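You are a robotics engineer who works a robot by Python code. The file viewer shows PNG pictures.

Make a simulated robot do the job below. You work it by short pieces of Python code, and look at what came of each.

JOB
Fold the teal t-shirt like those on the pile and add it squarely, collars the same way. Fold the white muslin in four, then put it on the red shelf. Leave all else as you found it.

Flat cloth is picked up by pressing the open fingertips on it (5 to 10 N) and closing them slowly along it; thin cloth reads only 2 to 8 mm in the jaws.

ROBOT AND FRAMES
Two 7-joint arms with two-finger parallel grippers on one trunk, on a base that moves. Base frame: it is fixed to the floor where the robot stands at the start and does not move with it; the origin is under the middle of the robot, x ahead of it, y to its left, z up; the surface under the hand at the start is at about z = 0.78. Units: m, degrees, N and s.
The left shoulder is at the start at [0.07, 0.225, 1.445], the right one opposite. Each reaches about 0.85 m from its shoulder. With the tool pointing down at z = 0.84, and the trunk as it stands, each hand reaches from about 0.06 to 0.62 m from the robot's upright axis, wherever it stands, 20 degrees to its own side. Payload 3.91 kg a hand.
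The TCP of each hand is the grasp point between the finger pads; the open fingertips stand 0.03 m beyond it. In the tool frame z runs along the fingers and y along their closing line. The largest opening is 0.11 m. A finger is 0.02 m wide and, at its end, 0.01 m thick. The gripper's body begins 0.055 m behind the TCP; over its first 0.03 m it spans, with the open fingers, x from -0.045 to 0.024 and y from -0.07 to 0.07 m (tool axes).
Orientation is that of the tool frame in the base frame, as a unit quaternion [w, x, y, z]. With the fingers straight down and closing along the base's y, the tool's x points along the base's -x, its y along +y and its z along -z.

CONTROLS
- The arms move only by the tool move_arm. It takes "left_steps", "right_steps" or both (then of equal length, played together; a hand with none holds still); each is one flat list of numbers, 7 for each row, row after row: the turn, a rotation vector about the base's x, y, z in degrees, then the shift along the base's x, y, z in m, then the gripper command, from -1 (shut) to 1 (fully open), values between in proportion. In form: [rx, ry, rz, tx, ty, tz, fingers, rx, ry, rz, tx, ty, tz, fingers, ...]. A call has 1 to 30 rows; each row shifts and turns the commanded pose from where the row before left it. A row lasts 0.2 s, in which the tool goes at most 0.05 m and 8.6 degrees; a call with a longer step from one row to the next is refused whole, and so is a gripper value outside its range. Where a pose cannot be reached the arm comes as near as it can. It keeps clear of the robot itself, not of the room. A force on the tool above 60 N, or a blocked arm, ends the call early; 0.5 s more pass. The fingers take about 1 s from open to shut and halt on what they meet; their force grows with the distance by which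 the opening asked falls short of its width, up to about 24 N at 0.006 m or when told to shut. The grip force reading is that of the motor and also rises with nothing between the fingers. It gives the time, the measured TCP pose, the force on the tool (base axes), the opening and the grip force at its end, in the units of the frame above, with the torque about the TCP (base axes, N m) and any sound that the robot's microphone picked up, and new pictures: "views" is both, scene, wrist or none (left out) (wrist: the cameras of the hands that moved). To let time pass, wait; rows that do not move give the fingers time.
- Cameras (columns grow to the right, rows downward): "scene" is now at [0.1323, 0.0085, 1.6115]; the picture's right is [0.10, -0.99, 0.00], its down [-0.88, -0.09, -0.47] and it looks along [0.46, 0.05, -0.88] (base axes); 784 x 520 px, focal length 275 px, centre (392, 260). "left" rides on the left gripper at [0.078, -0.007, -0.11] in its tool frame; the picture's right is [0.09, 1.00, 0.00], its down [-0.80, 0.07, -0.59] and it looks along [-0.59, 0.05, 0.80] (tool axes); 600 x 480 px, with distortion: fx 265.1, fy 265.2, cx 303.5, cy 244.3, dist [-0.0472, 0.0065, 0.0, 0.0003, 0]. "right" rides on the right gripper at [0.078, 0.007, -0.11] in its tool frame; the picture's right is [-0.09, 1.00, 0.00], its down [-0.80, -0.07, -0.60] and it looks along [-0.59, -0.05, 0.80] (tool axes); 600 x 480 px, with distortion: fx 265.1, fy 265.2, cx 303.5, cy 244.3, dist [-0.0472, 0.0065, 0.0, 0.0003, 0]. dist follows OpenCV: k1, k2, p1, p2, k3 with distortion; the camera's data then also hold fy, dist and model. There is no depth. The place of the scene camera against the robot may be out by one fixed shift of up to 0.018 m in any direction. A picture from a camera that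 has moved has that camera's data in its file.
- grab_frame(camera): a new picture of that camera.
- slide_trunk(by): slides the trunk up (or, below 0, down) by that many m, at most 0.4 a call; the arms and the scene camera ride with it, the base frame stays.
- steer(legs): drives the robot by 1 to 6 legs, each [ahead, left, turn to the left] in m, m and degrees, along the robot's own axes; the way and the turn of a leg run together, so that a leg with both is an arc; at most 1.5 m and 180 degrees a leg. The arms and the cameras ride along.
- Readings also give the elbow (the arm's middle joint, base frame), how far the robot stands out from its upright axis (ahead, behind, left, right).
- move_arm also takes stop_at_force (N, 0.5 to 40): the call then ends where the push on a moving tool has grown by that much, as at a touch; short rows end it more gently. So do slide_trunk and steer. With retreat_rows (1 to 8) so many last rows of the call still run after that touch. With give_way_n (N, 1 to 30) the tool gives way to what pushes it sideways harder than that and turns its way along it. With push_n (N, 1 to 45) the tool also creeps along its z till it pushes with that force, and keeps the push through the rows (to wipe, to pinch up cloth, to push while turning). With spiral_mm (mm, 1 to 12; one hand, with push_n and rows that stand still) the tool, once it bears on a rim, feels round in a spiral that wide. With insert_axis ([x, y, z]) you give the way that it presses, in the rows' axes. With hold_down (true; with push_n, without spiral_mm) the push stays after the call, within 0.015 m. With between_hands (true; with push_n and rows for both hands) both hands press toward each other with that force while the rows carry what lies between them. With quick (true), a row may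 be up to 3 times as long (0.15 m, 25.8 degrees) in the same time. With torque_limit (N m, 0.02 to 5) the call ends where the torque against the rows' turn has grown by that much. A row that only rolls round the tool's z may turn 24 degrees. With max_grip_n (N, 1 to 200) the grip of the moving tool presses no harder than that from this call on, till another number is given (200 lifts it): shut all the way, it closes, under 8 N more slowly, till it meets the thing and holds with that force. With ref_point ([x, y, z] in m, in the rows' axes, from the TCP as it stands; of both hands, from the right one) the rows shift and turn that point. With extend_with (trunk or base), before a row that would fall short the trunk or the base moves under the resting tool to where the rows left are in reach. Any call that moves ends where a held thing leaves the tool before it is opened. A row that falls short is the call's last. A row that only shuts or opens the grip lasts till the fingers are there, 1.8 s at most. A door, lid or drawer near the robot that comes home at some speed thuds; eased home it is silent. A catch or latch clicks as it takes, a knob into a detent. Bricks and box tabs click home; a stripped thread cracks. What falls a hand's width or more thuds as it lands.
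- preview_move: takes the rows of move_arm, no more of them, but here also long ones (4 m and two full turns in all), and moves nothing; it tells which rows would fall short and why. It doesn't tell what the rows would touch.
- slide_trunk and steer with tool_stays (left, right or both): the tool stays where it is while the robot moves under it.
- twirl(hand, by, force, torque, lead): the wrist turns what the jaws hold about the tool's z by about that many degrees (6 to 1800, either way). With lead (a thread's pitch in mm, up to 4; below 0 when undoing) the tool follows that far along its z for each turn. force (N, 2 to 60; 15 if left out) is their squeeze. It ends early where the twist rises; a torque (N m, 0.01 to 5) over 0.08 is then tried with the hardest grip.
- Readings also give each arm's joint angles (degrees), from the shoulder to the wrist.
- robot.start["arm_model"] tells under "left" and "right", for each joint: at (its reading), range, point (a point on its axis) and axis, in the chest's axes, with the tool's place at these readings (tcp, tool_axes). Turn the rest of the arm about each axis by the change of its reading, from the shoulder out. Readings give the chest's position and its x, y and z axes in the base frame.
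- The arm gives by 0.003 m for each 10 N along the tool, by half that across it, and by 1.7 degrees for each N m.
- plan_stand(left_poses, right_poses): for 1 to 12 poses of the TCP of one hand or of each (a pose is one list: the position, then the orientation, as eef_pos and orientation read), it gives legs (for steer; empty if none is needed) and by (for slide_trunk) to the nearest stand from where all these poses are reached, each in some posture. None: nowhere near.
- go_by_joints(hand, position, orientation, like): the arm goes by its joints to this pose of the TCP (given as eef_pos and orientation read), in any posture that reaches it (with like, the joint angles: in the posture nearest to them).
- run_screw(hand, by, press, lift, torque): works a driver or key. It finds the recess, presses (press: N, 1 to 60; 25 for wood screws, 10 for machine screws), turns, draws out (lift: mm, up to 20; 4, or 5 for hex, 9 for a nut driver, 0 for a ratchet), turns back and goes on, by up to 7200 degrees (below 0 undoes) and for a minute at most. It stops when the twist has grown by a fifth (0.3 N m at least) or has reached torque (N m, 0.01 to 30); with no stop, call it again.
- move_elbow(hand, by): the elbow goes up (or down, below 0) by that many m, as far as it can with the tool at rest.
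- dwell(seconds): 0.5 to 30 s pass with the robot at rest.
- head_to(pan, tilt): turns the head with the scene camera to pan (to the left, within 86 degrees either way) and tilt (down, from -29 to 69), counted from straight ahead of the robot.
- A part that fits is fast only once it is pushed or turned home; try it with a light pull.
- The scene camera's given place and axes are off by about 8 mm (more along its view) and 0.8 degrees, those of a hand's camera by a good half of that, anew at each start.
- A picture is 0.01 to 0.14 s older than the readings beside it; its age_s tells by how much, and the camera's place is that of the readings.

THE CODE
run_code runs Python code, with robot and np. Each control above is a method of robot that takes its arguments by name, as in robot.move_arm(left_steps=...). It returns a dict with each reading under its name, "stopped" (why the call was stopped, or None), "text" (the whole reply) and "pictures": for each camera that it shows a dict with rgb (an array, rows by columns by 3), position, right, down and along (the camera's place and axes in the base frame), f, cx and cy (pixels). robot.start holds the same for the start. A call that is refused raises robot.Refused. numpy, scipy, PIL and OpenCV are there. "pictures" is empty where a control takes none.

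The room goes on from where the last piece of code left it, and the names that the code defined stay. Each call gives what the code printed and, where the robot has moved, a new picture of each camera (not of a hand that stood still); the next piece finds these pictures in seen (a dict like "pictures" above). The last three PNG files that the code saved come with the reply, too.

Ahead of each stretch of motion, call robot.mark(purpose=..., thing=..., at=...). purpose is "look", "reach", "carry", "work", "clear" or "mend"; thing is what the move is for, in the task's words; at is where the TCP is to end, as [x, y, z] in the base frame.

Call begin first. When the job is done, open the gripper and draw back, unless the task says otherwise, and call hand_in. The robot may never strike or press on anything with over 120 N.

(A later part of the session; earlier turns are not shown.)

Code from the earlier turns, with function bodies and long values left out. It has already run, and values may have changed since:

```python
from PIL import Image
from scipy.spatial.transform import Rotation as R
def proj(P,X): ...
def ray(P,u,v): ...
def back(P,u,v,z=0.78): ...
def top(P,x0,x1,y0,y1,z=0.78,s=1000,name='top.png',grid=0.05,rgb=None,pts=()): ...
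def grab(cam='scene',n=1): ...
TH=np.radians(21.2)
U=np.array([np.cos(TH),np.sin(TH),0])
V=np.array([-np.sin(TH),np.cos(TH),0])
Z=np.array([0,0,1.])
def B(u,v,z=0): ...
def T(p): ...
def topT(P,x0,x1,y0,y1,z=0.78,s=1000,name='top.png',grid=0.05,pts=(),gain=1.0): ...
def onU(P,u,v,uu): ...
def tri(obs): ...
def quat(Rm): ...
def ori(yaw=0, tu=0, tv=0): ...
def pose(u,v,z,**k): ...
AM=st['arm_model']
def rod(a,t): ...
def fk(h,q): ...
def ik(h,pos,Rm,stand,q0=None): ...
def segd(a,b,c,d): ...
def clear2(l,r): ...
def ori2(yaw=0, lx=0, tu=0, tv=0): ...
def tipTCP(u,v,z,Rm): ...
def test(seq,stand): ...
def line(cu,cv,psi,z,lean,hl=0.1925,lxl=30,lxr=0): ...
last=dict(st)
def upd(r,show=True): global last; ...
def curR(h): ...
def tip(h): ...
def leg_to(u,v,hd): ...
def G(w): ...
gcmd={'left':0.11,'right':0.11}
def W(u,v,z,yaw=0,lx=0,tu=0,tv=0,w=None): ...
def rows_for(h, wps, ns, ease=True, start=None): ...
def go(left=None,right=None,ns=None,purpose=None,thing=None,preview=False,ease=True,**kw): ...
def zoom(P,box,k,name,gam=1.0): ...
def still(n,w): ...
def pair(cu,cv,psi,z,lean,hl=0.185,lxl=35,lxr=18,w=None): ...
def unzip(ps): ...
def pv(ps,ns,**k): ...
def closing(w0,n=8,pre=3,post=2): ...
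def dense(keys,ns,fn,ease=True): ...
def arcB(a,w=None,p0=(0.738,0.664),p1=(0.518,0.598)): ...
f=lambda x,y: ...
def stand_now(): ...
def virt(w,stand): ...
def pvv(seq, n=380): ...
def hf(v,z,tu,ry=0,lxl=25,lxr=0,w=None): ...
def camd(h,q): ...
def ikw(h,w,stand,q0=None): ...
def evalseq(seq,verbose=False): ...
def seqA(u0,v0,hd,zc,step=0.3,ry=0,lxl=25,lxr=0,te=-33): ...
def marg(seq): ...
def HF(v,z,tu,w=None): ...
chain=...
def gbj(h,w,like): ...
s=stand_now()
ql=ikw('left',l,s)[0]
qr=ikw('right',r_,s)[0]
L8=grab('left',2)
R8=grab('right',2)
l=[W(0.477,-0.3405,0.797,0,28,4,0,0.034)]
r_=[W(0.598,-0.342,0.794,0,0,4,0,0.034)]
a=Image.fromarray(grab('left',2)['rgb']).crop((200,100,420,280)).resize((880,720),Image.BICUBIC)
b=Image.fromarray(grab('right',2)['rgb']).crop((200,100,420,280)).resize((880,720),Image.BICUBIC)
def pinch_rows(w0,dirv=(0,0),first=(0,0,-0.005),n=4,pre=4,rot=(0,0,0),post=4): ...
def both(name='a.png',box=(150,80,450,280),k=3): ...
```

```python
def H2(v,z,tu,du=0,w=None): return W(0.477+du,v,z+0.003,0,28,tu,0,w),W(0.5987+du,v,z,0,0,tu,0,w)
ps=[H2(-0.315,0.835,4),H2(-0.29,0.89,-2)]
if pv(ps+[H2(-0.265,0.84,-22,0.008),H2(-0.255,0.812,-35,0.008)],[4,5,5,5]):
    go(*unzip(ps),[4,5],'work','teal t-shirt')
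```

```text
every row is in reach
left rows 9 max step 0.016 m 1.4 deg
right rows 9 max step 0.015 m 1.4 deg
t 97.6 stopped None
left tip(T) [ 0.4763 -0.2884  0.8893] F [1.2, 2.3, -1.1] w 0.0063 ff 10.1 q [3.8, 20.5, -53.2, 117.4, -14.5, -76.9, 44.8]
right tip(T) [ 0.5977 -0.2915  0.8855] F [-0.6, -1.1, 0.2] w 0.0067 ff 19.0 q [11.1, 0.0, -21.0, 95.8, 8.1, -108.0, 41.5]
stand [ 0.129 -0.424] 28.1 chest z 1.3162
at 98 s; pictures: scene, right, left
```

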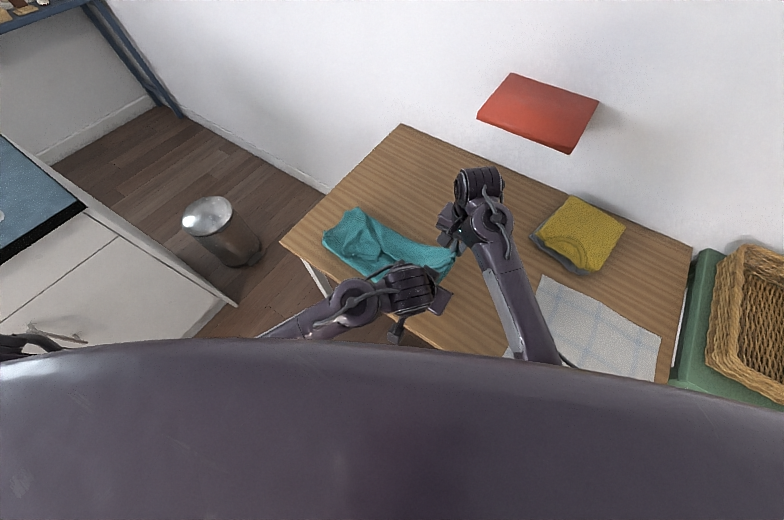

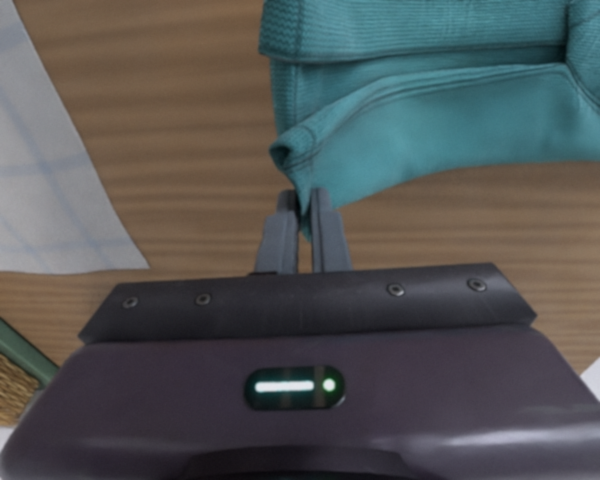

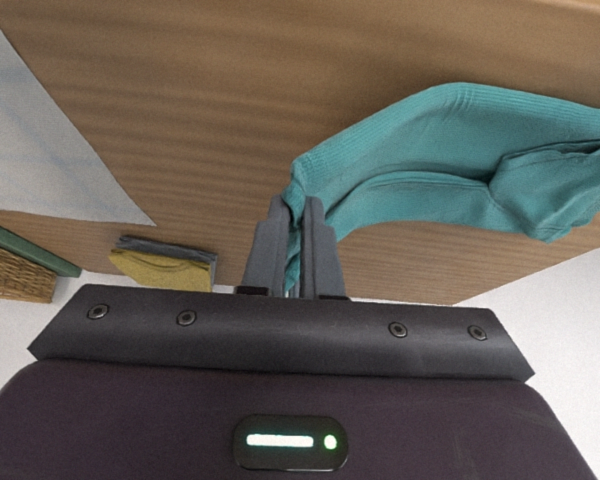

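```python
robot.mark(purpose='work',thing='teal t-shirt',at=[float(x) for x in B(0.6,0.0,0.915)])
s=stand_now(); r=upd(robot.steer(legs=[leg_to(s[0]+0.003,s[1]+0.17,s[2])]))
```

```text
t 99.7 stopped None
left tip(T) [ 0.4785 -0.1195  0.8891] F [2.0, 2.3, 0.5] w 0.0063 ff 10.0 q [3.8, 20.5, -53.3, 117.4, -14.4, -76.9, 44.8]
right tip(T) [ 0.6    -0.1224  0.8859] F [-0.4, -0.5, -0.9] w 0.0067 ff 18.5 q [11.3, 0.3, -21.6, 95.7, 8.1, -108.2, 41.9]
stand [ 0.132 -0.254] 28.1 chest z 1.3162
at 100 s; pictures: scene, right, left
```

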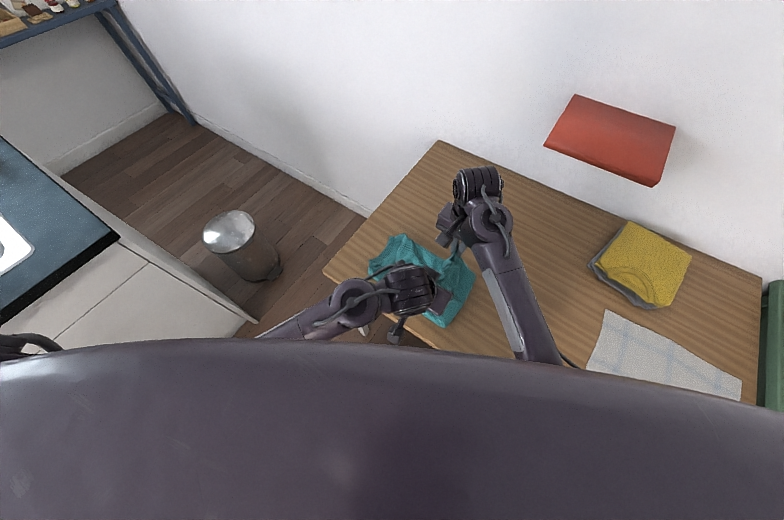

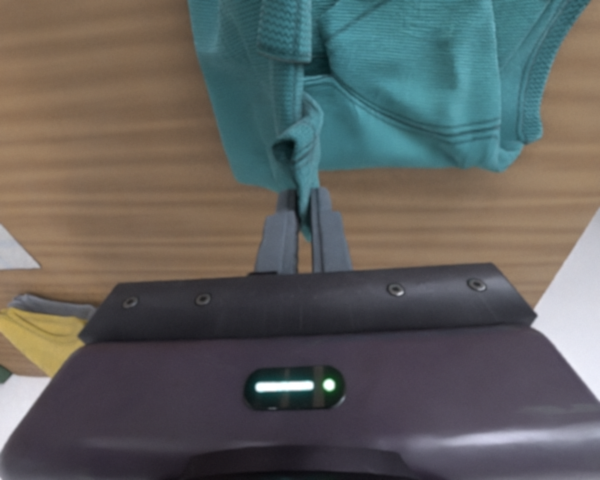

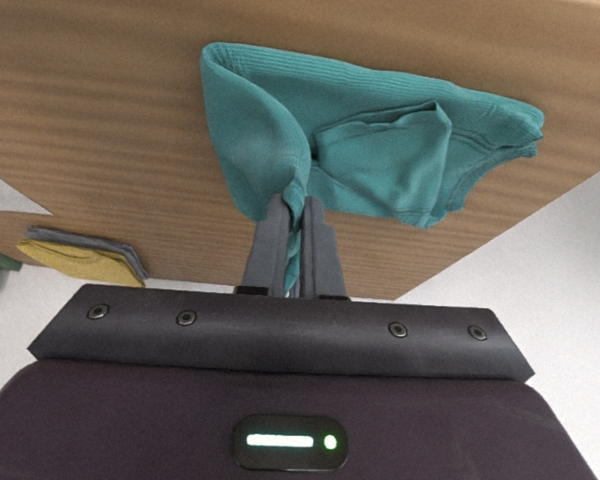

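```python
s=stand_now(); r=upd(robot.steer(legs=[leg_to(s[0]+0.004,s[1]+0.118,s[2])]))
L9=grab('left',2); R9=grab('right',2); S=grab('scene',2)
a=topT(L9,0.40,0.70,-0.22,0.13,z=0.785,s=2200,name=None,gain=1.3); b=topT(R9,0.40,0.70,-0.22,0.13,z=0.785,s=2200,name=None); Image.fromarray(np.hstack([a,b])).save('top.png')
```

```text
t 101.6 stopped None
left tip(T) [ 0.4823 -0.0019  0.8891] F [2.1, 2.4, 0.3] w 0.0063 ff 10.0 q [3.8, 20.5, -53.3, 117.4, -14.4, -76.9, 44.8]
right tip(T) [ 0.6038 -0.0048  0.8859] F [0.3, 0.0, 0.2] w 0.0067 ff 19.0 q [11.3, 0.3, -21.6, 95.7, 8.1, -108.2, 41.9]
stand [ 0.136 -0.138] 28.2 chest z 1.3162
at 102 s; pictures: scene, right, left, top.png
```

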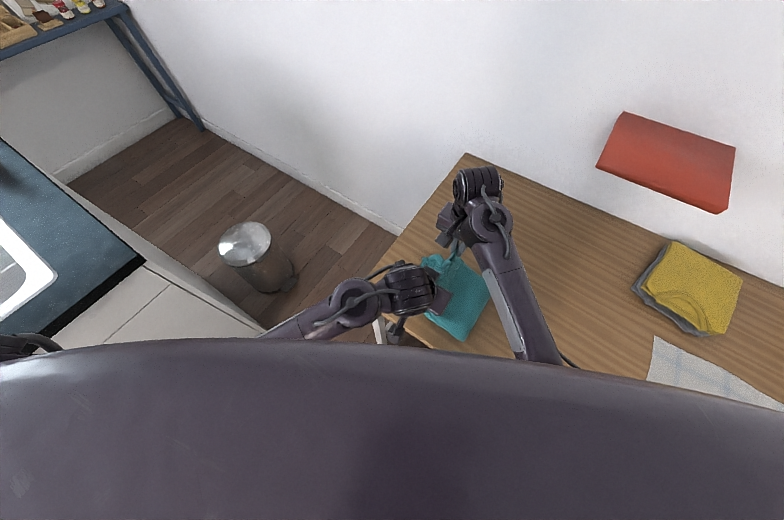

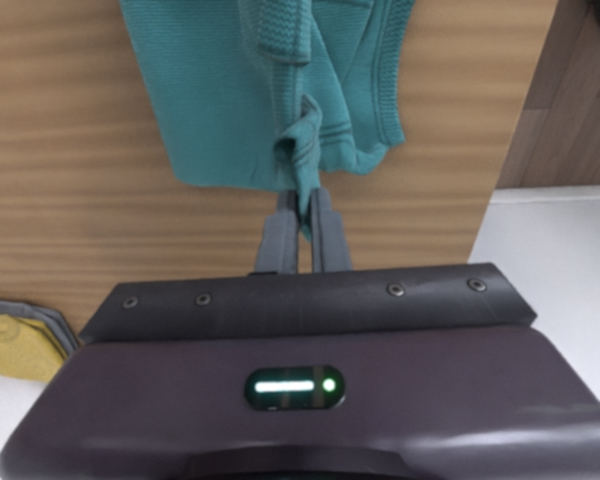

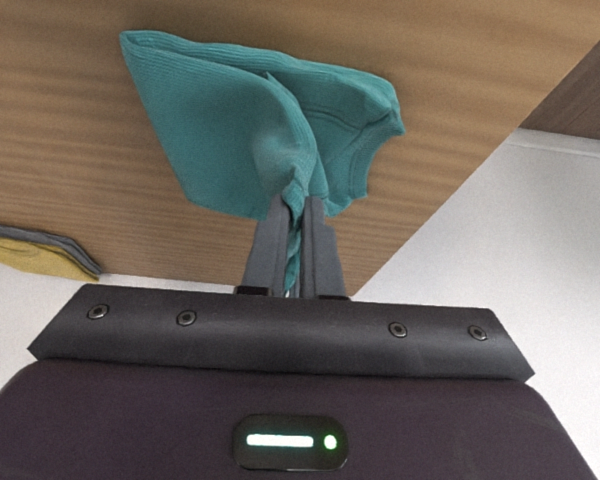

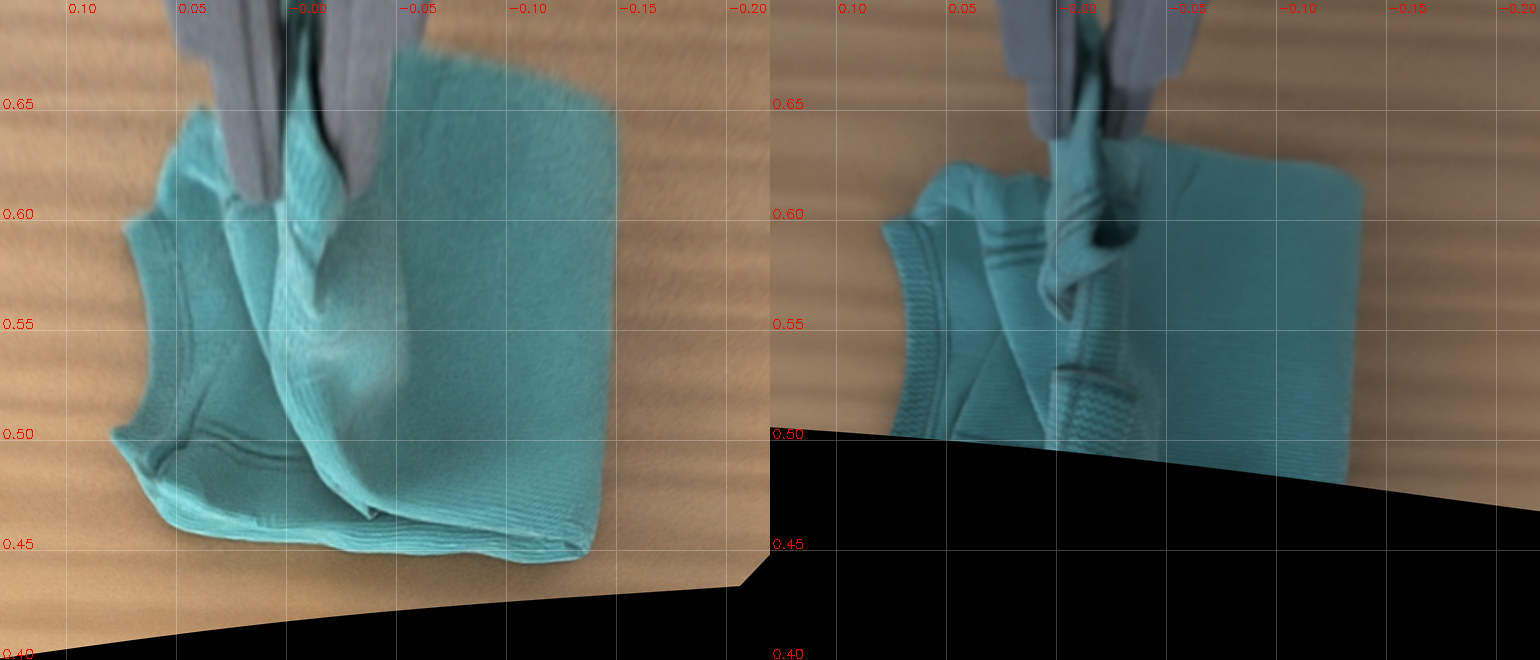

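```python
for te in (-45,-40,-35):
    ps=[H2(0.024,0.845,te*0.55,0.006),H2(0.044,0.807,te,0.006)]
    if pv(ps+[H2(0.05,0.816,te,0.006),H2(0.075,0.835,te+8,0.006)],[6,6,3,3]): break
print(te)
go(*unzip(ps),[6,6],'work','teal t-shirt'); both()
```

```text
right hand would fall short: row 10, 11, 12 (row 10: the arm would meet the robot's body; short by 0.006 m and 2.0 degrees; no clear posture reaches the last pose from here; it does with the base 0.0 m ahead and 0.2 to the left; it does with the tool turned by [28.0, 11.0, 0.0] degrees about the base axes; with extend_with the robot looks for a place from which the rows are in reach)
right hand would fall short: row 11, 12 (row 11: the arm would meet the robot's body; short by 0.006 m and 2.0 degrees; the last pose is in reach with the trunk moved by -0.05 m; with extend_with the robot looks for a place from which the rows are in reach)
right hand would fall short: row 12 (row 12: the arm would meet the robot's body; short by 0.003 m and 2.0 degrees; the last pose is in reach with the trunk moved by -0.05 m; with extend_with the robot looks for a place from which the rows are in reach)
-35
left rows 12 max step 0.010 m 3.3 deg
right rows 12 max step 0.011 m 3.1 deg
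t 104.4 stopped None
left tip(T) [0.483  0.0431 0.8098] F [2.6, 2.0, 3.9] w 0.005 ff 23.8 q [-9.8, -3.7, 0.7, 94.0, -68.9, -47.9, 46.1]
right tip(T) [0.6048 0.0426 0.8098] F [-0.6, 0.2, 0.0] w 0.0065 ff 17.9 q [38.7, -12.7, -41.1, 37.6, 7.1, -106.0, 56.4]
stand [ 0.136 -0.138] 28.2 chest z 1.3159
at 104 s; pictures: scene, right, left, a.png
```

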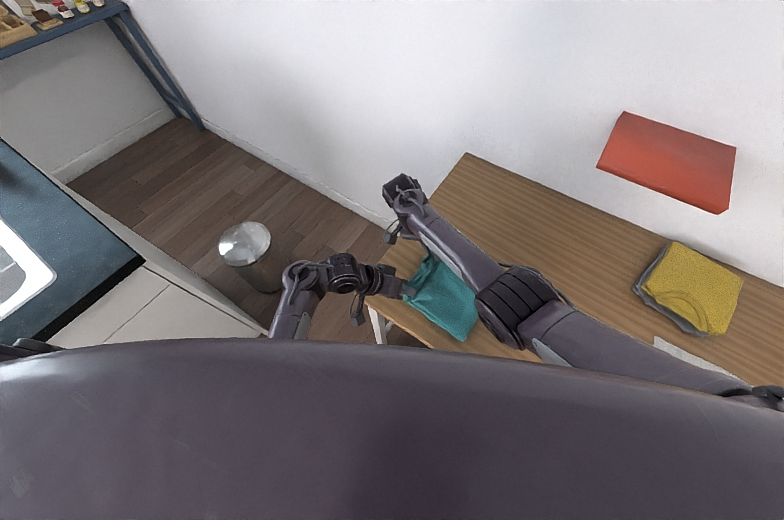

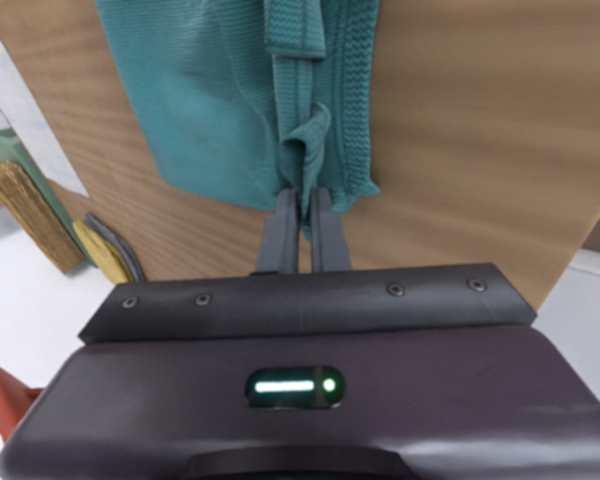

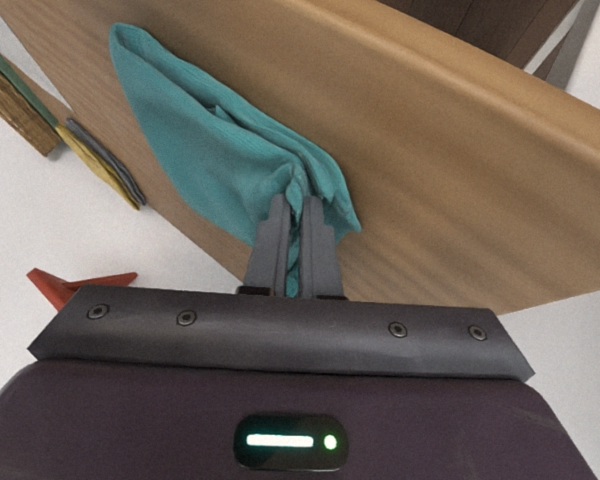

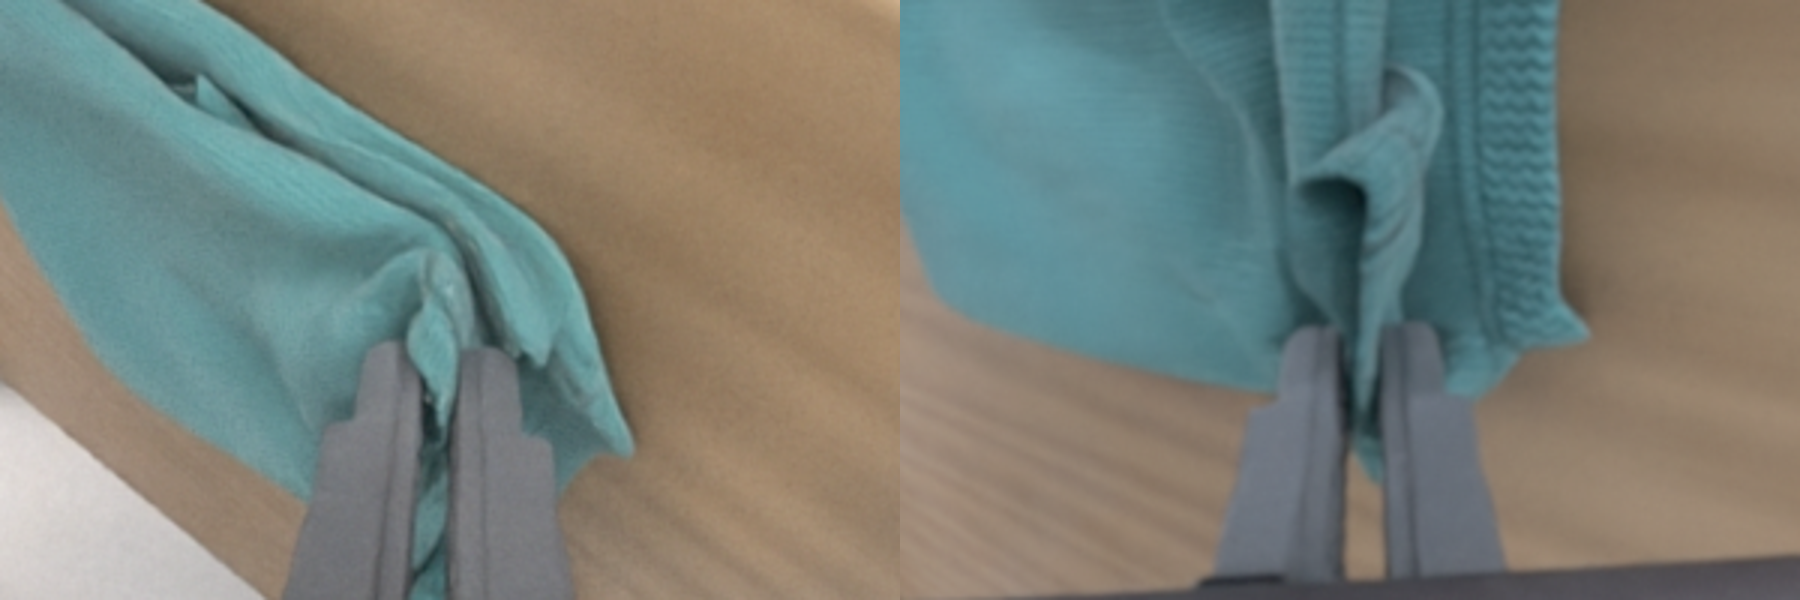

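```python
ps=[H2(0.052,0.815,-30,0.006,0.028),H2(0.092,0.812,-15,0.006,0.034),H2(0.095,0.85,-8,0.006,0.045)]
if pv(ps,[6,5,4]):
    go(*unzip(ps),[6,5,4],'clear','teal t-shirt')
    L10=grab('left',2); R10=grab('right',2); both(box=(50,0,450,270),k=2)
    a=topT(L10,0.40,0.70,-0.18,0.15,z=0.79,s=2400,name=None,gain=1.3); b=topT(R10,0.40,0.70,-0.18,0.15,z=0.79,s=2400,name=None); Image.fromarray(np.hstack([a,b])).save('top.png')
```

```text
every row is in reach
left rows 15 max step 0.013 m 3.3 deg
right rows 15 max step 0.013 m 3.3 deg
t 110.7 stopped None
left tip(T) [0.4832 0.0951 0.8524] F [1.0, 2.8, 0.2] w 0.044 ff 0.0 q [-12.7, 7.7, -15.6, 112.3, -40.9, -65.6, 33.4]
right tip(T) [0.6037 0.0944 0.8509] F [-0.4, -1.4, 0.4] w 0.0437 ff 0.0 q [38.4, -14.0, -9.7, 46.5, -76.7, -100.7, 121.4]
stand [ 0.136 -0.138] 28.2 chest z 1.3165
at 111 s; pictures: scene, right, left, a.png, top.png
```

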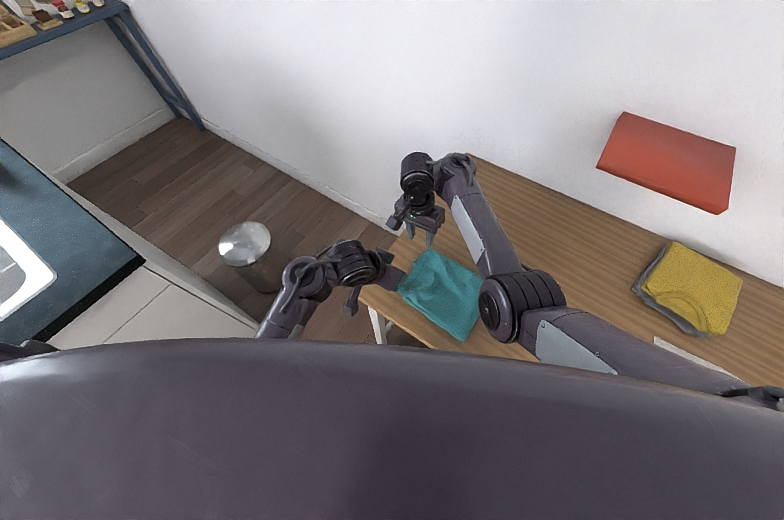

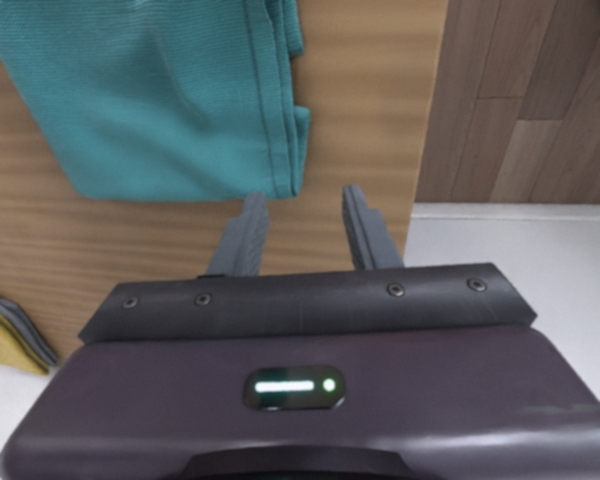

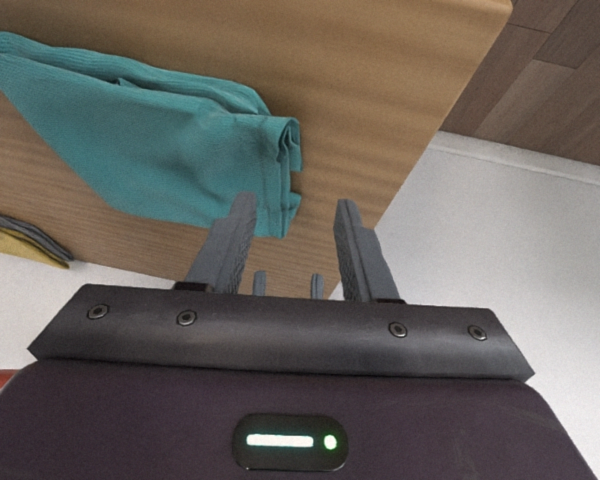

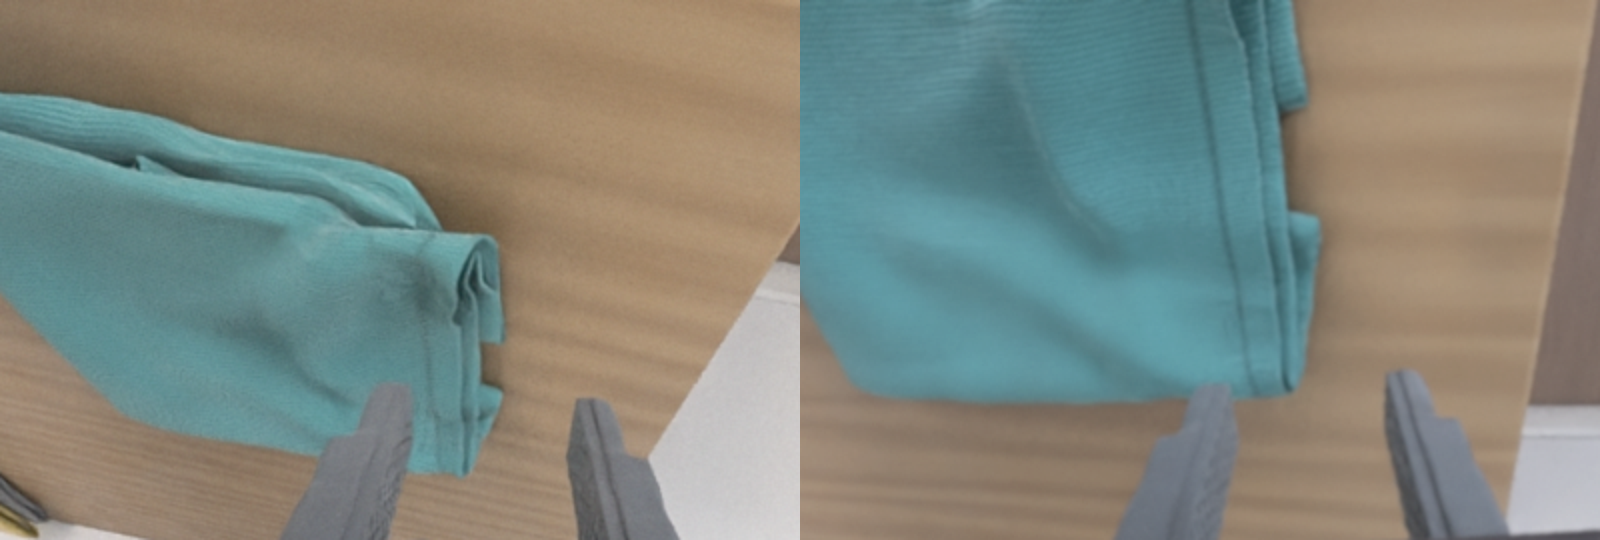

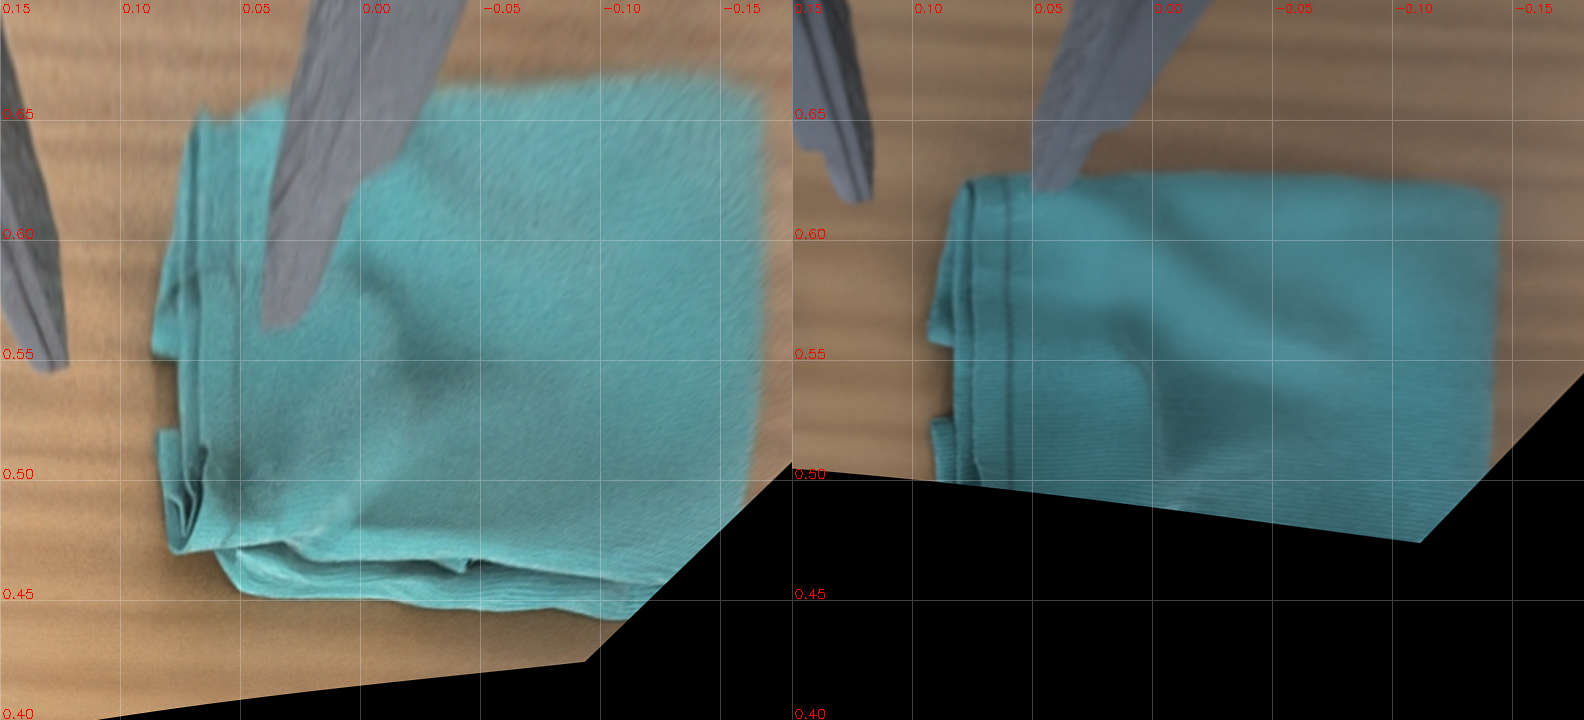

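```python
def CW(cu,cv,z,psi,lean,ll,lr,yl=180,yr=180,hs=0.057,w=None):
    # ll, lr: outward lean of each hand
    Rz=rod(Z,np.radians(psi)); o=[]
    for sg,lo,y in ((-1,ll,yl),(1,lr,yr)):
        lx=lo*(1 if (y==0)==(sg<0) else -1)
        o.append(dict(p=np.array([cu,cv,z])+Rz@np.array([sg*hs,0,0]),R=Rz@ori2(y,lx,lean,0),w=w))
    return tuple(o)
HP=np.array([[x,y,z] for x in (-0.045,0.024) for y in (-0.07,0,0.07) for z in (-0.085,-0.115)]+[[x,y,z] for x in (-0.05,0.035) for y in (-0.1,0,0.1) for z in (-0.115,-0.15)]+[[x,y,z] for x in (0.07,0.115) for y in (-0.025,0.025) for z in (-0.12,-0.165)]+[[0.06*np.cos(a),0.06*np.sin(a),z] for a in np.arange(8)*np.pi/4 for z in (-0.17,-0.22,-0.27)]+[[0,0,0]])
def handpts(w): return np.array([T(B(*w['p'])+w['R']@p) for p in HP])
def shelfd(w):
    p=handpts(w); lo=np.array([0.858,-0.405,1.03]); hi=np.array([1.1,-0.17,1.062]); return np.linalg.norm(np.maximum(0,np.maximum(lo-p,p-hi)),axis=1).min()
PA=np.array([np.cos(np.radians(-10)),np.sin(np.radians(-10))]); PC=np.array([0.906,-0.553])
def onpile(s,z,lean,*a,**k): c=PC+PA*s; return CW(c[0],c[1],z,-100,lean,*a,**k)
def evalq(seq,q0l,q0r):
    q={'left':np.array(q0l,float),'right':np.array(q0r,float)}
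    for a,b,s in seq:
        pp={};out=[]
        for h,w in (('left',a),('right',b)):
            q[h],e,pp[h],_=ikw(h,w,s,q[h]); out.append('%s e%.3f %s cam%.3f'%(h[0],e,q[h].round().astype(int),camd(h,q[h])))
        l,r_=pp['left'],pp['right']
        print(*out,'clr %.3f shelf %.3f'%(min(segd(l[i],l[i+1],r_[j],r_[j+1]) for i in range(3) for j in range(3)),shelfd(a)))
s0=stand_now(); sF=(0.2,-0.49,-10,1.315)
for yl,ll,lr,ll2,lr2,q0 in ((180,12,16,4,24,[0,10,-30,110,40,-80,150]),(0,3,5,-15,23,[0,10,-30,110,0,-90,10])):
    print(yl)
    seq=[CW(0.545,0.06,0.787,0,-7,ll,lr,yl)+(s0,),CW(0.56,-0.02,0.92,-15,15,ll,lr,yl)+(s0,),CW(0.6,-0.08,1.0,-40,30,ll,lr,yl)+(s0,),CW(0.66,-0.05,1.04,-62,45,ll2,lr2,yl)+(s0,)]
    seq+=[onpile(s,z,le,ll2,lr2,yl)+(sF,) for s,z,le in ((-0.05,1.04,50),(0.10,1.02,50),(0.06,0.96,50),(0.0,0.90,48),(-0.06,0.84,45))]
    evalq(seq,q0,[20,0,-20,70,0,-95,-120])
```

```text
180
l e0.000 [ -9  -7 -23  96   4 -79 169] cam0.184 r e0.000 [  31  -13   -9   47   -2  -96 -133] cam0.163 clr 0.160 shelf 0.373
l e0.000 [  26    9  -75  105   41 -104  169] cam0.169 r e0.002 [  10  -20   12  101    0 -112 -147] cam0.157 clr 0.116 shelf 0.296
l e0.000 [  34    3  -74  106   14 -103  169] cam0.169 r e0.005 [   6  -20   19  122   28 -112 -162] cam0.161 clr 0.122 shelf 0.278
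l e0.000 [ 41   6 -68 103  -4 -92 162] cam0.176 r e0.016 [  11  -20   16  124   56 -105 -169] cam0.168 clr 0.130 shelf 0.257
l e0.000 [ 20  10 -20 101  -4 -68 116] cam0.170 r e0.000 [ 21  -5 -13  93 -26 -59 -58] cam0.140 clr 0.220 shelf 0.058
l e0.000 [ 45   2 -19  57  -7 -50 114] cam0.176 r e0.000 [ 50  -9  -6  43 -20 -40 -71] cam0.160 clr 0.220 shelf 0.020
l e0.000 [ 36   6 -24  64  -5 -47 118] cam0.178 r e0.000 [ 41  -3 -17  52 -21 -35 -61] cam0.160 clr 0.220 shelf 0.011
l e0.000 [ 25   9 -27  73  -2 -46 119] cam0.179 r e0.000 [ 30   2 -25  62 -20 -33 -54] cam0.158 clr 0.220 shelf 0.027
l e0.000 [ 15  12 -29  78   2 -45 119] cam0.179 r e0.000 [ 21   6 -29  68 -17 -32 -52] cam0.159 clr 0.220 shelf 0.032
0
l e0.000 [ -2  -7 -23  90  -2 -88  -4] cam0.083 r e0.000 [  24   -9  -21   59   -2  -93 -127] cam0.162 clr 0.116 shelf 0.369
l e0.000 [  17    0  -56  100   -2 -110   14] cam0.053 r e0.000 [   3  -12    0  108    8 -105 -145] cam0.162 clr 0.089 shelf 0.334
l e0.000 [  32   -4  -68   99   -4 -111    0] cam0.046 r e0.000 [  -1  -20   13  128   17 -102 -147] cam0.165 clr 0.090 shelf 0.288
l e0.000 [  49   -5  -75   88   -5 -108  -11] cam0.055 r e0.015 [  10  -20   15  124   56 -103 -169] cam0.169 clr 0.061 shelf 0.237
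l e0.000 [ 43  25 -55  95  -1 -83 -31] cam0.099 r e0.000 [ 20  -5 -14  93 -23 -59 -60] cam0.141 clr 0.143 shelf 0.083
l e0.000 [ 57   4 -50  47   3 -60 -44] cam0.131 r e0.000 [ 50  -9  -8  43 -19 -40 -70] cam0.160 clr 0.143 shelf 0.034
l e0.000 [ 50   9 -57  55   6 -60 -38] cam0.128 r e0.000 [ 40  -3 -18  52 -20 -36 -61] cam0.159 clr 0.143 shelf 0.001
l e0.000 [ 44  15 -64  65   8 -63 -32] cam0.123 r e0.000 [ 30   2 -25  63 -18 -34 -54] cam0.158 clr 0.143 shelf 0.023
l e0.000 [ 39  19 -70  70  10 -64 -27] cam0.120 r e0.000 [ 21   5 -29  68 -15 -33 -52] cam0.159 clr 0.143 shelf 0.084
at 111 s; pictures: none, as the robot has not moved
```

```python
def RW(x,y,z,psi,lean,ll,lr,s,**k):
    c=np.array([s[0],s[1],0])+rod(Z,np.radians(s[2]))@np.array([x,y,0]); return CW(c[0],c[1],z,psi+s[2],lean,ll,lr,**k)
for ll,lr in ((8,20),):
    seq=[CW(0.545,0.063,0.85,0,-7,ll,lr)+(s0,),CW(0.545,0.063,0.787,0,-7,ll,lr)+(s0,),CW(0.545,0.044,0.787,0,-7,ll,lr)+(s0,),RW(0.47,-0.03,0.85,-40,5,ll,lr,s0)+(s0,),RW(0.51,-0.01,0.92,-58,25,ll,lr,s0)+(s0,),RW(0.56,0.02,0.99,-76,42,ll,lr,s0)+(s0,),RW(0.60,0.04,1.05,-90,55,3,25,s0)+(s0,)]
    seq+=[onpile(s,z,le,-3,31)+(sF,) for s,z,le in ((-0.0,1.045,55),(0.10,1.02,52),(0.06,0.96,50),(0.0,0.90,48),(-0.06,0.84,45))]
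    evalq(seq,[0,10,-30,110,40,-80,150],[20,0,-20,70,0,-95,-120])
```

```text
l e0.000 [ -4  -6 -26 102   8 -93 169] cam0.176 r e0.000 [  32  -15   -7   55    1 -108 -136] cam0.156 clr 0.149 shelf 0.356
l e0.000 [ -6  -7 -23  93   5 -83 169] cam0.182 r e0.000 [  35  -14   -5   40   -2  -96 -134] cam0.163 clr 0.157 shelf 0.367
l e0.000 [ -6  -7 -26  93   9 -83 169] cam0.182 r e0.000 [  31  -13   -5   46   -2  -99 -136] cam0.163 clr 0.151 shelf 0.355
l e0.000 [  5   3 -39  99   9 -93 169] cam0.177 r e0.000 [  23  -16    4   69    3 -104 -139] cam0.160 clr 0.145 shelf 0.323
l e0.000 [ 17  15 -48 106   0 -94 169] cam0.176 r e0.012 [  19  -20    0   87   49 -101 -169] cam0.171 clr 0.131 shelf 0.324
l e0.000 [ 21  26 -46 113  -1 -81 152] cam0.180 r e0.043 [  19  -20  -12   98   72  -93 -169] cam0.177 clr 0.148 shelf 0.357
l e0.000 [ 19  26 -38 113   6 -68 129] cam0.176 r e0.000 [ 10   2 -14 108 -29 -55 -54] cam0.141 clr 0.219 shelf 0.383
l e0.000 [ 34  18 -38  90   4 -64 128] cam0.177 r e0.000 [ 36  12 -27  79 -35 -35 -35] cam0.152 clr 0.218 shelf 0.052
l e0.000 [ 48   5 -33  56   0 -52 123] cam0.179 r e0.000 [ 53  -5  -6  37 -31 -32 -66] cam0.163 clr 0.218 shelf 0.039
l e0.000 [ 40   8 -36  62   2 -51 125] cam0.180 r e0.000 [ 43  -4 -10  46 -30 -31 -63] cam0.163 clr 0.218 shelf 0.031
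l e0.000 [ 30  13 -40  71   7 -51 126] cam0.181 r e0.000 [ 33   5 -25  58 -29 -25 -48] cam0.163 clr 0.218 shelf 0.045
l e0.000 [ 21  15 -42  76  12 -50 126] cam0.181 r e0.000 [ 24   9 -30  65 -26 -23 -45] cam0.164 clr 0.218 shelf 0.047
at 111 s; pictures: none, as the robot has not moved
```

```python
def jpath(h,q0,q1,s):
    C=rod(Z,TH+np.radians(s[2])); c=B(s[0],s[1],s[3]); out=[]
    for t in np.linspace(0,1,9):
        x,Rx,_=fk(h,np.array(q0)*(1-t)+np.array(q1)*t); out.append(T(C@(x+0.03*Rx[:,2])+c))
    return np.array(out).round(3)
l,r_=CW(0.545,0.066,0.855,0,-7,12,16)
ql=ikw('left',l,s0,np.array([0,10,-30,110,40,-80,150.]))[0]; qr=ikw('right',r_,s0,np.array([20,0,-20,70,0,-95,-120.]))[0]; print(ql.round(),qr.round())
print(jpath('right',last['right_joint angles'],qr,s0).T); print(jpath('left',last['left_joint angles'],ql,s0).T)
# by rows, both at once
lw=[W(0.48,0.09,0.865,90,0,-8,-22,0.055),dict(l,w=0.055)]; rw=[W(0.605,0.085,0.865,90,0,-8,12,0.055),dict(r_,w=0.055)]
go(lw,rw,[13,13],preview=True);
def ikmulti(h,w,s,n=25):
    rg=np.array(AM[h]['range']); rs=np.random.RandomState(0); o=[]
    for i in range(n):
        q,e,_,_=ikw(h,w,s,np.array([20,10,-20,90,0,-80,0])+rs.uniform(-1,1,7)*[30,25,50,30,70,25,160])
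        if e<0.002: o.append(tuple(q.round(-1).astype(int).tolist()))
    return sorted(set(o))
for a in [(0.51,-0.01,0.92,-58,25),(0.56,0.02,0.99,-76,42)]: print(ikmulti('right',RW(*a,8,20,s0)[1],s0))
```

```text
[ -7.  -5. -24. 106.   7. -90. 169.] [  30.  -14.  -11.   59.    1. -108. -134.]
[[0.599 0.603 0.607 0.609 0.61  0.61  0.608 0.606 0.602]
 [0.088 0.088 0.087 0.085 0.081 0.078 0.074 0.07  0.066]
 [0.854 0.854 0.853 0.853 0.853 0.853 0.854 0.854 0.855]]
[[0.479 0.486 0.491 0.494 0.495 0.495 0.493 0.491 0.488]
 [0.09  0.094 0.096 0.096 0.095 0.091 0.085 0.077 0.066]
 [0.855 0.855 0.854 0.854 0.853 0.853 0.853 0.853 0.855]]
left rows 26 max step 0.003 m 7.6 deg
right rows 26 max step 0.002 m 7.5 deg
right hand would fall short: row 5, 6, 7, 8, 9, 10, 11, 12, 13, 14, 15, 16, 17, 18, 19, 20, 21, 22, 23, 24, 25, 26 (row 5: the arm would meet the robot's body; short by 0.002 m and 7.0 degrees; another posture of the arm reaches the last pose; with extend_with the robot looks for a place from which the rows are in reach)
[(20, -20, 0, 80, 70, -100, 170), (50, 30, -50, 80, -70, -20, -10), (50, 40, -60, 80, -70, -10, -10), (60, 40, -70, 90, -60, 0, 0)]
[(10, -20, 10, 100, -60, -70, -70), (20, 20, -20, 100, -60, -50, -20), (20, 20, -20, 100, -60, -40, -20), (30, 20, -30, 100, -60, -40, -10), (30, 30, -30, 100, -60, -40, -10), (40, 30, -40, 100, -50, -30, 0)]
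at 111 s; pictures: scene
```

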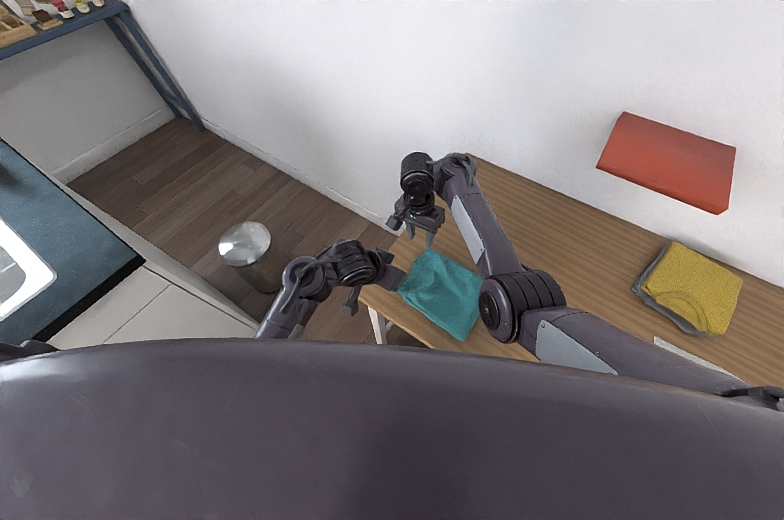

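```python
ll,lr=27,0
seq=[CW(0.545,0.066,0.84,0,-5,ll,lr)+(s0,),CW(0.545,0.063,0.787,0,-7,ll,lr)+(s0,),CW(0.545,0.044,0.787,0,-7,ll,lr)+(s0,),RW(0.47,-0.04,0.85,-40,0,ll,lr,s0)+(s0,),RW(0.49,-0.04,0.89,-52,15,ll,lr,s0)+(s0,),RW(0.52,-0.02,0.94,-65,32,ll,lr,s0)+(s0,),RW(0.56,0.01,0.99,-78,45,ll,lr,s0)+(s0,),RW(0.60,0.04,1.05,-90,55,20,7,s0)+(s0,)]
seq+=[onpile(s,z,le,a,27-a)+(sF,) for s,z,le,a in ((-0.0,1.045,55,2),(0.10,1.02,52,-2),(0.06,0.96,50,-2),(0.0,0.90,48,0),(-0.06,0.84,45,8))]
evalq(seq,[0,10,-30,110,40,-80,150],[20,0,-20,70,0,-85,-120])
print(ikmulti('left',seq[1][0],s0,40)); print(ikmulti('left',seq[3][0],s0,40))
```

```text
l e0.000 [-19  -3 -23 110   3 -68 169] cam0.188 r e0.000 [  21   -7  -25   72   -1  -99 -126] cam0.157 clr 0.173 shelf 0.394
l e0.000 [-19  -7 -18 102  -3 -61 169] cam0.190 r e0.000 [  23   -7  -26   62   -2  -92 -123] cam0.161 clr 0.179 shelf 0.403
l e0.000 [-19  -6 -22 102   1 -60 169] cam0.190 r e0.000 [  20   -5  -25   67   -2  -93 -125] cam0.161 clr 0.176 shelf 0.392
l e0.000 [-12  -1 -24 107  -7 -71 169] cam0.187 r e0.000 [  17   -6  -18   80    0  -98 -122] cam0.155 clr 0.183 shelf 0.362
l e0.000 [ -3  10 -34 111  -2 -73 164] cam0.186 r e0.000 [   9   -9  -10   95    0  -92 -118] cam0.158 clr 0.190 shelf 0.351
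l e0.000 [  1  17 -35 115   0 -68 148] cam0.184 r e0.000 [   2   -8  -11  106   -5  -79 -101] cam0.155 clr 0.212 shelf 0.370
l e0.000 [ -1  10 -15 115 -24 -58 137] cam0.183 r e0.000 [ 13  14 -33 109  -2 -70 -62] cam0.133 clr 0.215 shelf 0.404
l e0.000 [ 13  22 -15 112 -38 -50 149] cam0.188 r e0.000 [ 31  23 -52 108   5 -70 -39] cam0.119 clr 0.216 shelf 0.431
l e0.000 [ 28  13 -27  91   0 -60 120] cam0.175 r e0.000 [ 31   5 -22  82 -27 -45 -47] cam0.147 clr 0.216 shelf 0.045
l e0.000 [ 47   5 -31  57  -1 -51 122] cam0.179 r e0.000 [ 51  -9   0  41 -25 -37 -74] cam0.164 clr 0.215 shelf 0.037
l e0.000 [ 39   8 -34  63   2 -51 124] cam0.180 r e0.000 [ 42  -4 -12  48 -28 -32 -62] cam0.162 clr 0.215 shelf 0.028
l e0.000 [ 27  11 -34  72   4 -49 123] cam0.180 r e0.000 [ 31   3 -24  61 -24 -30 -52] cam0.160 clr 0.215 shelf 0.037
l e0.000 [ 15  12 -25  78  -6 -42 121] cam0.181 r e0.000 [ 20   5 -32  69  -9 -36 -54] cam0.157 clr 0.216 shelf 0.027
[(-20, -10, -20, 100, 0, -60, 170), (-10, 10, -30, 100, -20, -60, -160), (-10, 10, -20, 100, -10, -60, -170), (-10, 20, -30, 100, -20, -60, -150), (0, 30, -40, 100, -30, -50, -130), (10, 30, -50, 100, -30, -50, -120)]
[(-10, 0, -20, 110, -10, -70, 170), (-10, 10, -30, 110, -20, -70, -170), (0, 10, -30, 110, -30, -70, -160), (10, 20, -40, 100, -50, -60, -120), (20, 30, -60, 100, -50, -50, -110), (20, 30, -50, 100, -50, -60, -120), (30, 30, -60, 100, -50, -50, -110)]
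at 111 s; pictures: none, as the robot has not moved
```

```python
def CW(cu,cv,z,psi,lean,ll,lr,yl=170,yr=180,hs=0.057,w=None):
    Rz=rod(Z,np.radians(psi))
    return tuple(dict(p=np.array([cu,cv,z])+Rz@np.array([sg*hs,0,0]),R=Rz@R.from_rotvec(U*np.radians(lean)).as_matrix()@R.from_rotvec(V*np.radians(tw)).as_matrix()@ori2(y,lx),w=w)
        for sg,y,lx,tw in ((-1,yl,-27,27-ll),(1,yr,0,lr)))
l,r_=CW(0.545,0.068,0.845,0,-3,27,0)
print(T(l['R'][:,2]).round(2),T(CW(0.545,0.068,0.845,0,-3,0,27)[0]['R'][:,2]).round(2),T(CW(0.545,0.068,0.845,0,-3,0,27)[1]['R'][:,2]).round(2))
s0=stand_now()
ql=ikw('left',l,s0,np.array([-15,0,-25,110,5,-70,160.]))[0]; qr=ikw('right',r_,s0,np.array([20,0,-20,70,0,-95,-120.]))[0]; print(ql.round(),qr.round())
robot.mark(purpose='reach',thing='teal t-shirt',at=[float(x) for x in B(0.602,0.068,0.875)])
try:
    gbj('right',r_,qr)
    robot.mark(purpose='reach',thing='teal t-shirt',at=[float(x) for x in B(0.475,0.068,0.872)])
    gbj('left',l,ql)
except robot.Refused as e: print('refused',e)
```

```text
[ 0.45 -0.13 -0.89] [-0.01 -0.13 -0.99] [-0.45 -0.05 -0.89]
[-18.  -5. -17. 111. -11. -70. 167.] [  20.   -7.  -24.   75.   -1.  -99. -127.]
t 116.6 stopped None
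left tip(T) [0.4834 0.0951 0.8523] F [1.2, 2.7, 0.9] w 0.044 ff 0.1 q [-12.7, 7.6, -15.6, 112.3, -41.0, -65.7, 33.4]
right tip(T) [0.6023 0.0677 0.8445] F [-1.2, -0.4, -0.8] w 0.0437 ff 0.2 q [18.7, -6.9, -22.5, 77.3, -5.5, -99.4, -123.0]
stand [ 0.136 -0.138] 28.2 chest z 1.3163
t 119.7 stopped None
left tip(T) [0.488  0.0671 0.845 ] F [1.5, 2.3, 0.0] w 0.044 ff 0.0 q [-20.3, -7.0, -18.8, 112.1, -3.6, -70.6, 159.0]
right tip(T) [0.602  0.0678 0.8451] F [-1.1, 0.2, -0.5] w 0.0437 ff 0.1 q [18.7, -6.9, -22.5, 77.3, -5.5, -99.4, -123.0]
stand [ 0.136 -0.138] 28.2 chest z 1.3164
at 120 s; pictures: scene, right, left
```

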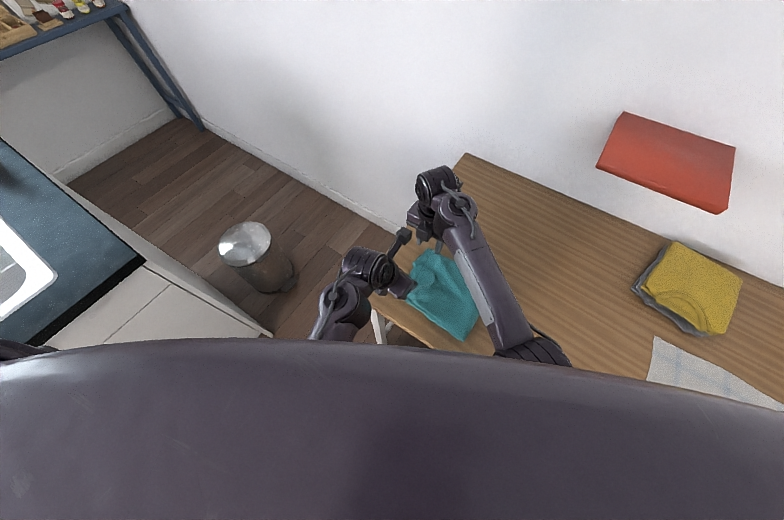

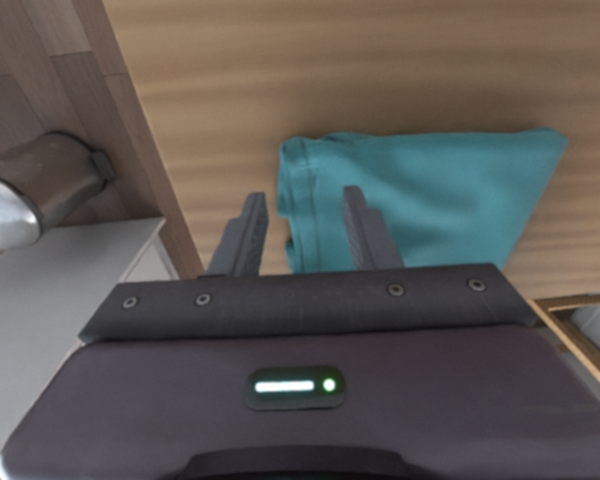

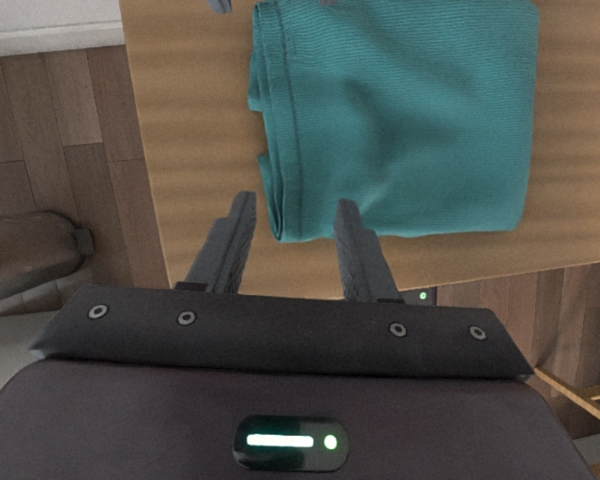

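```python
def vp(p,s): return (virt(p[0],s),virt(p[1],s))
chain=[CW(0.545,0.063,0.787,0,-7,ll,lr,w=0.056),CW(0.545,0.044,0.787,0,-7,ll,lr,w=0),RW(0.47,-0.04,0.85,-40,0,ll,lr,s0),RW(0.49,-0.04,0.89,-52,15,ll,lr,s0),RW(0.52,-0.02,0.94,-65,32,ll,lr,s0),RW(0.56,0.01,0.99,-78,45,ll,lr,s0),RW(0.60,0.04,1.05,-90,55,20,7,s0)]
fin=[vp(onpile(s,z,le,a,27-a),sF) for s,z,le,a in ((-0.0,1.045,55,2),(0.10,1.02,52,-2),(0.06,0.96,50,-2),(0.0,0.90,48,0),(-0.06,0.84,45,8))]
pv(chain+fin,[2,1,3,3,3,3,3,3,2,2,2,2],ease=False)
L10=grab('left',2); R10=grab('right',2)
a=topT(L10,0.40,0.70,-0.18,0.15,z=0.795,s=2400,name=None,gain=1.3); b=topT(R10,0.40,0.70,-0.18,0.15,z=0.795,s=2400,name=None); Image.fromarray(np.hstack([a,b])).save('top.png')
```

```text
every row is in reach
at 120 s; pictures: scene, top.png
```

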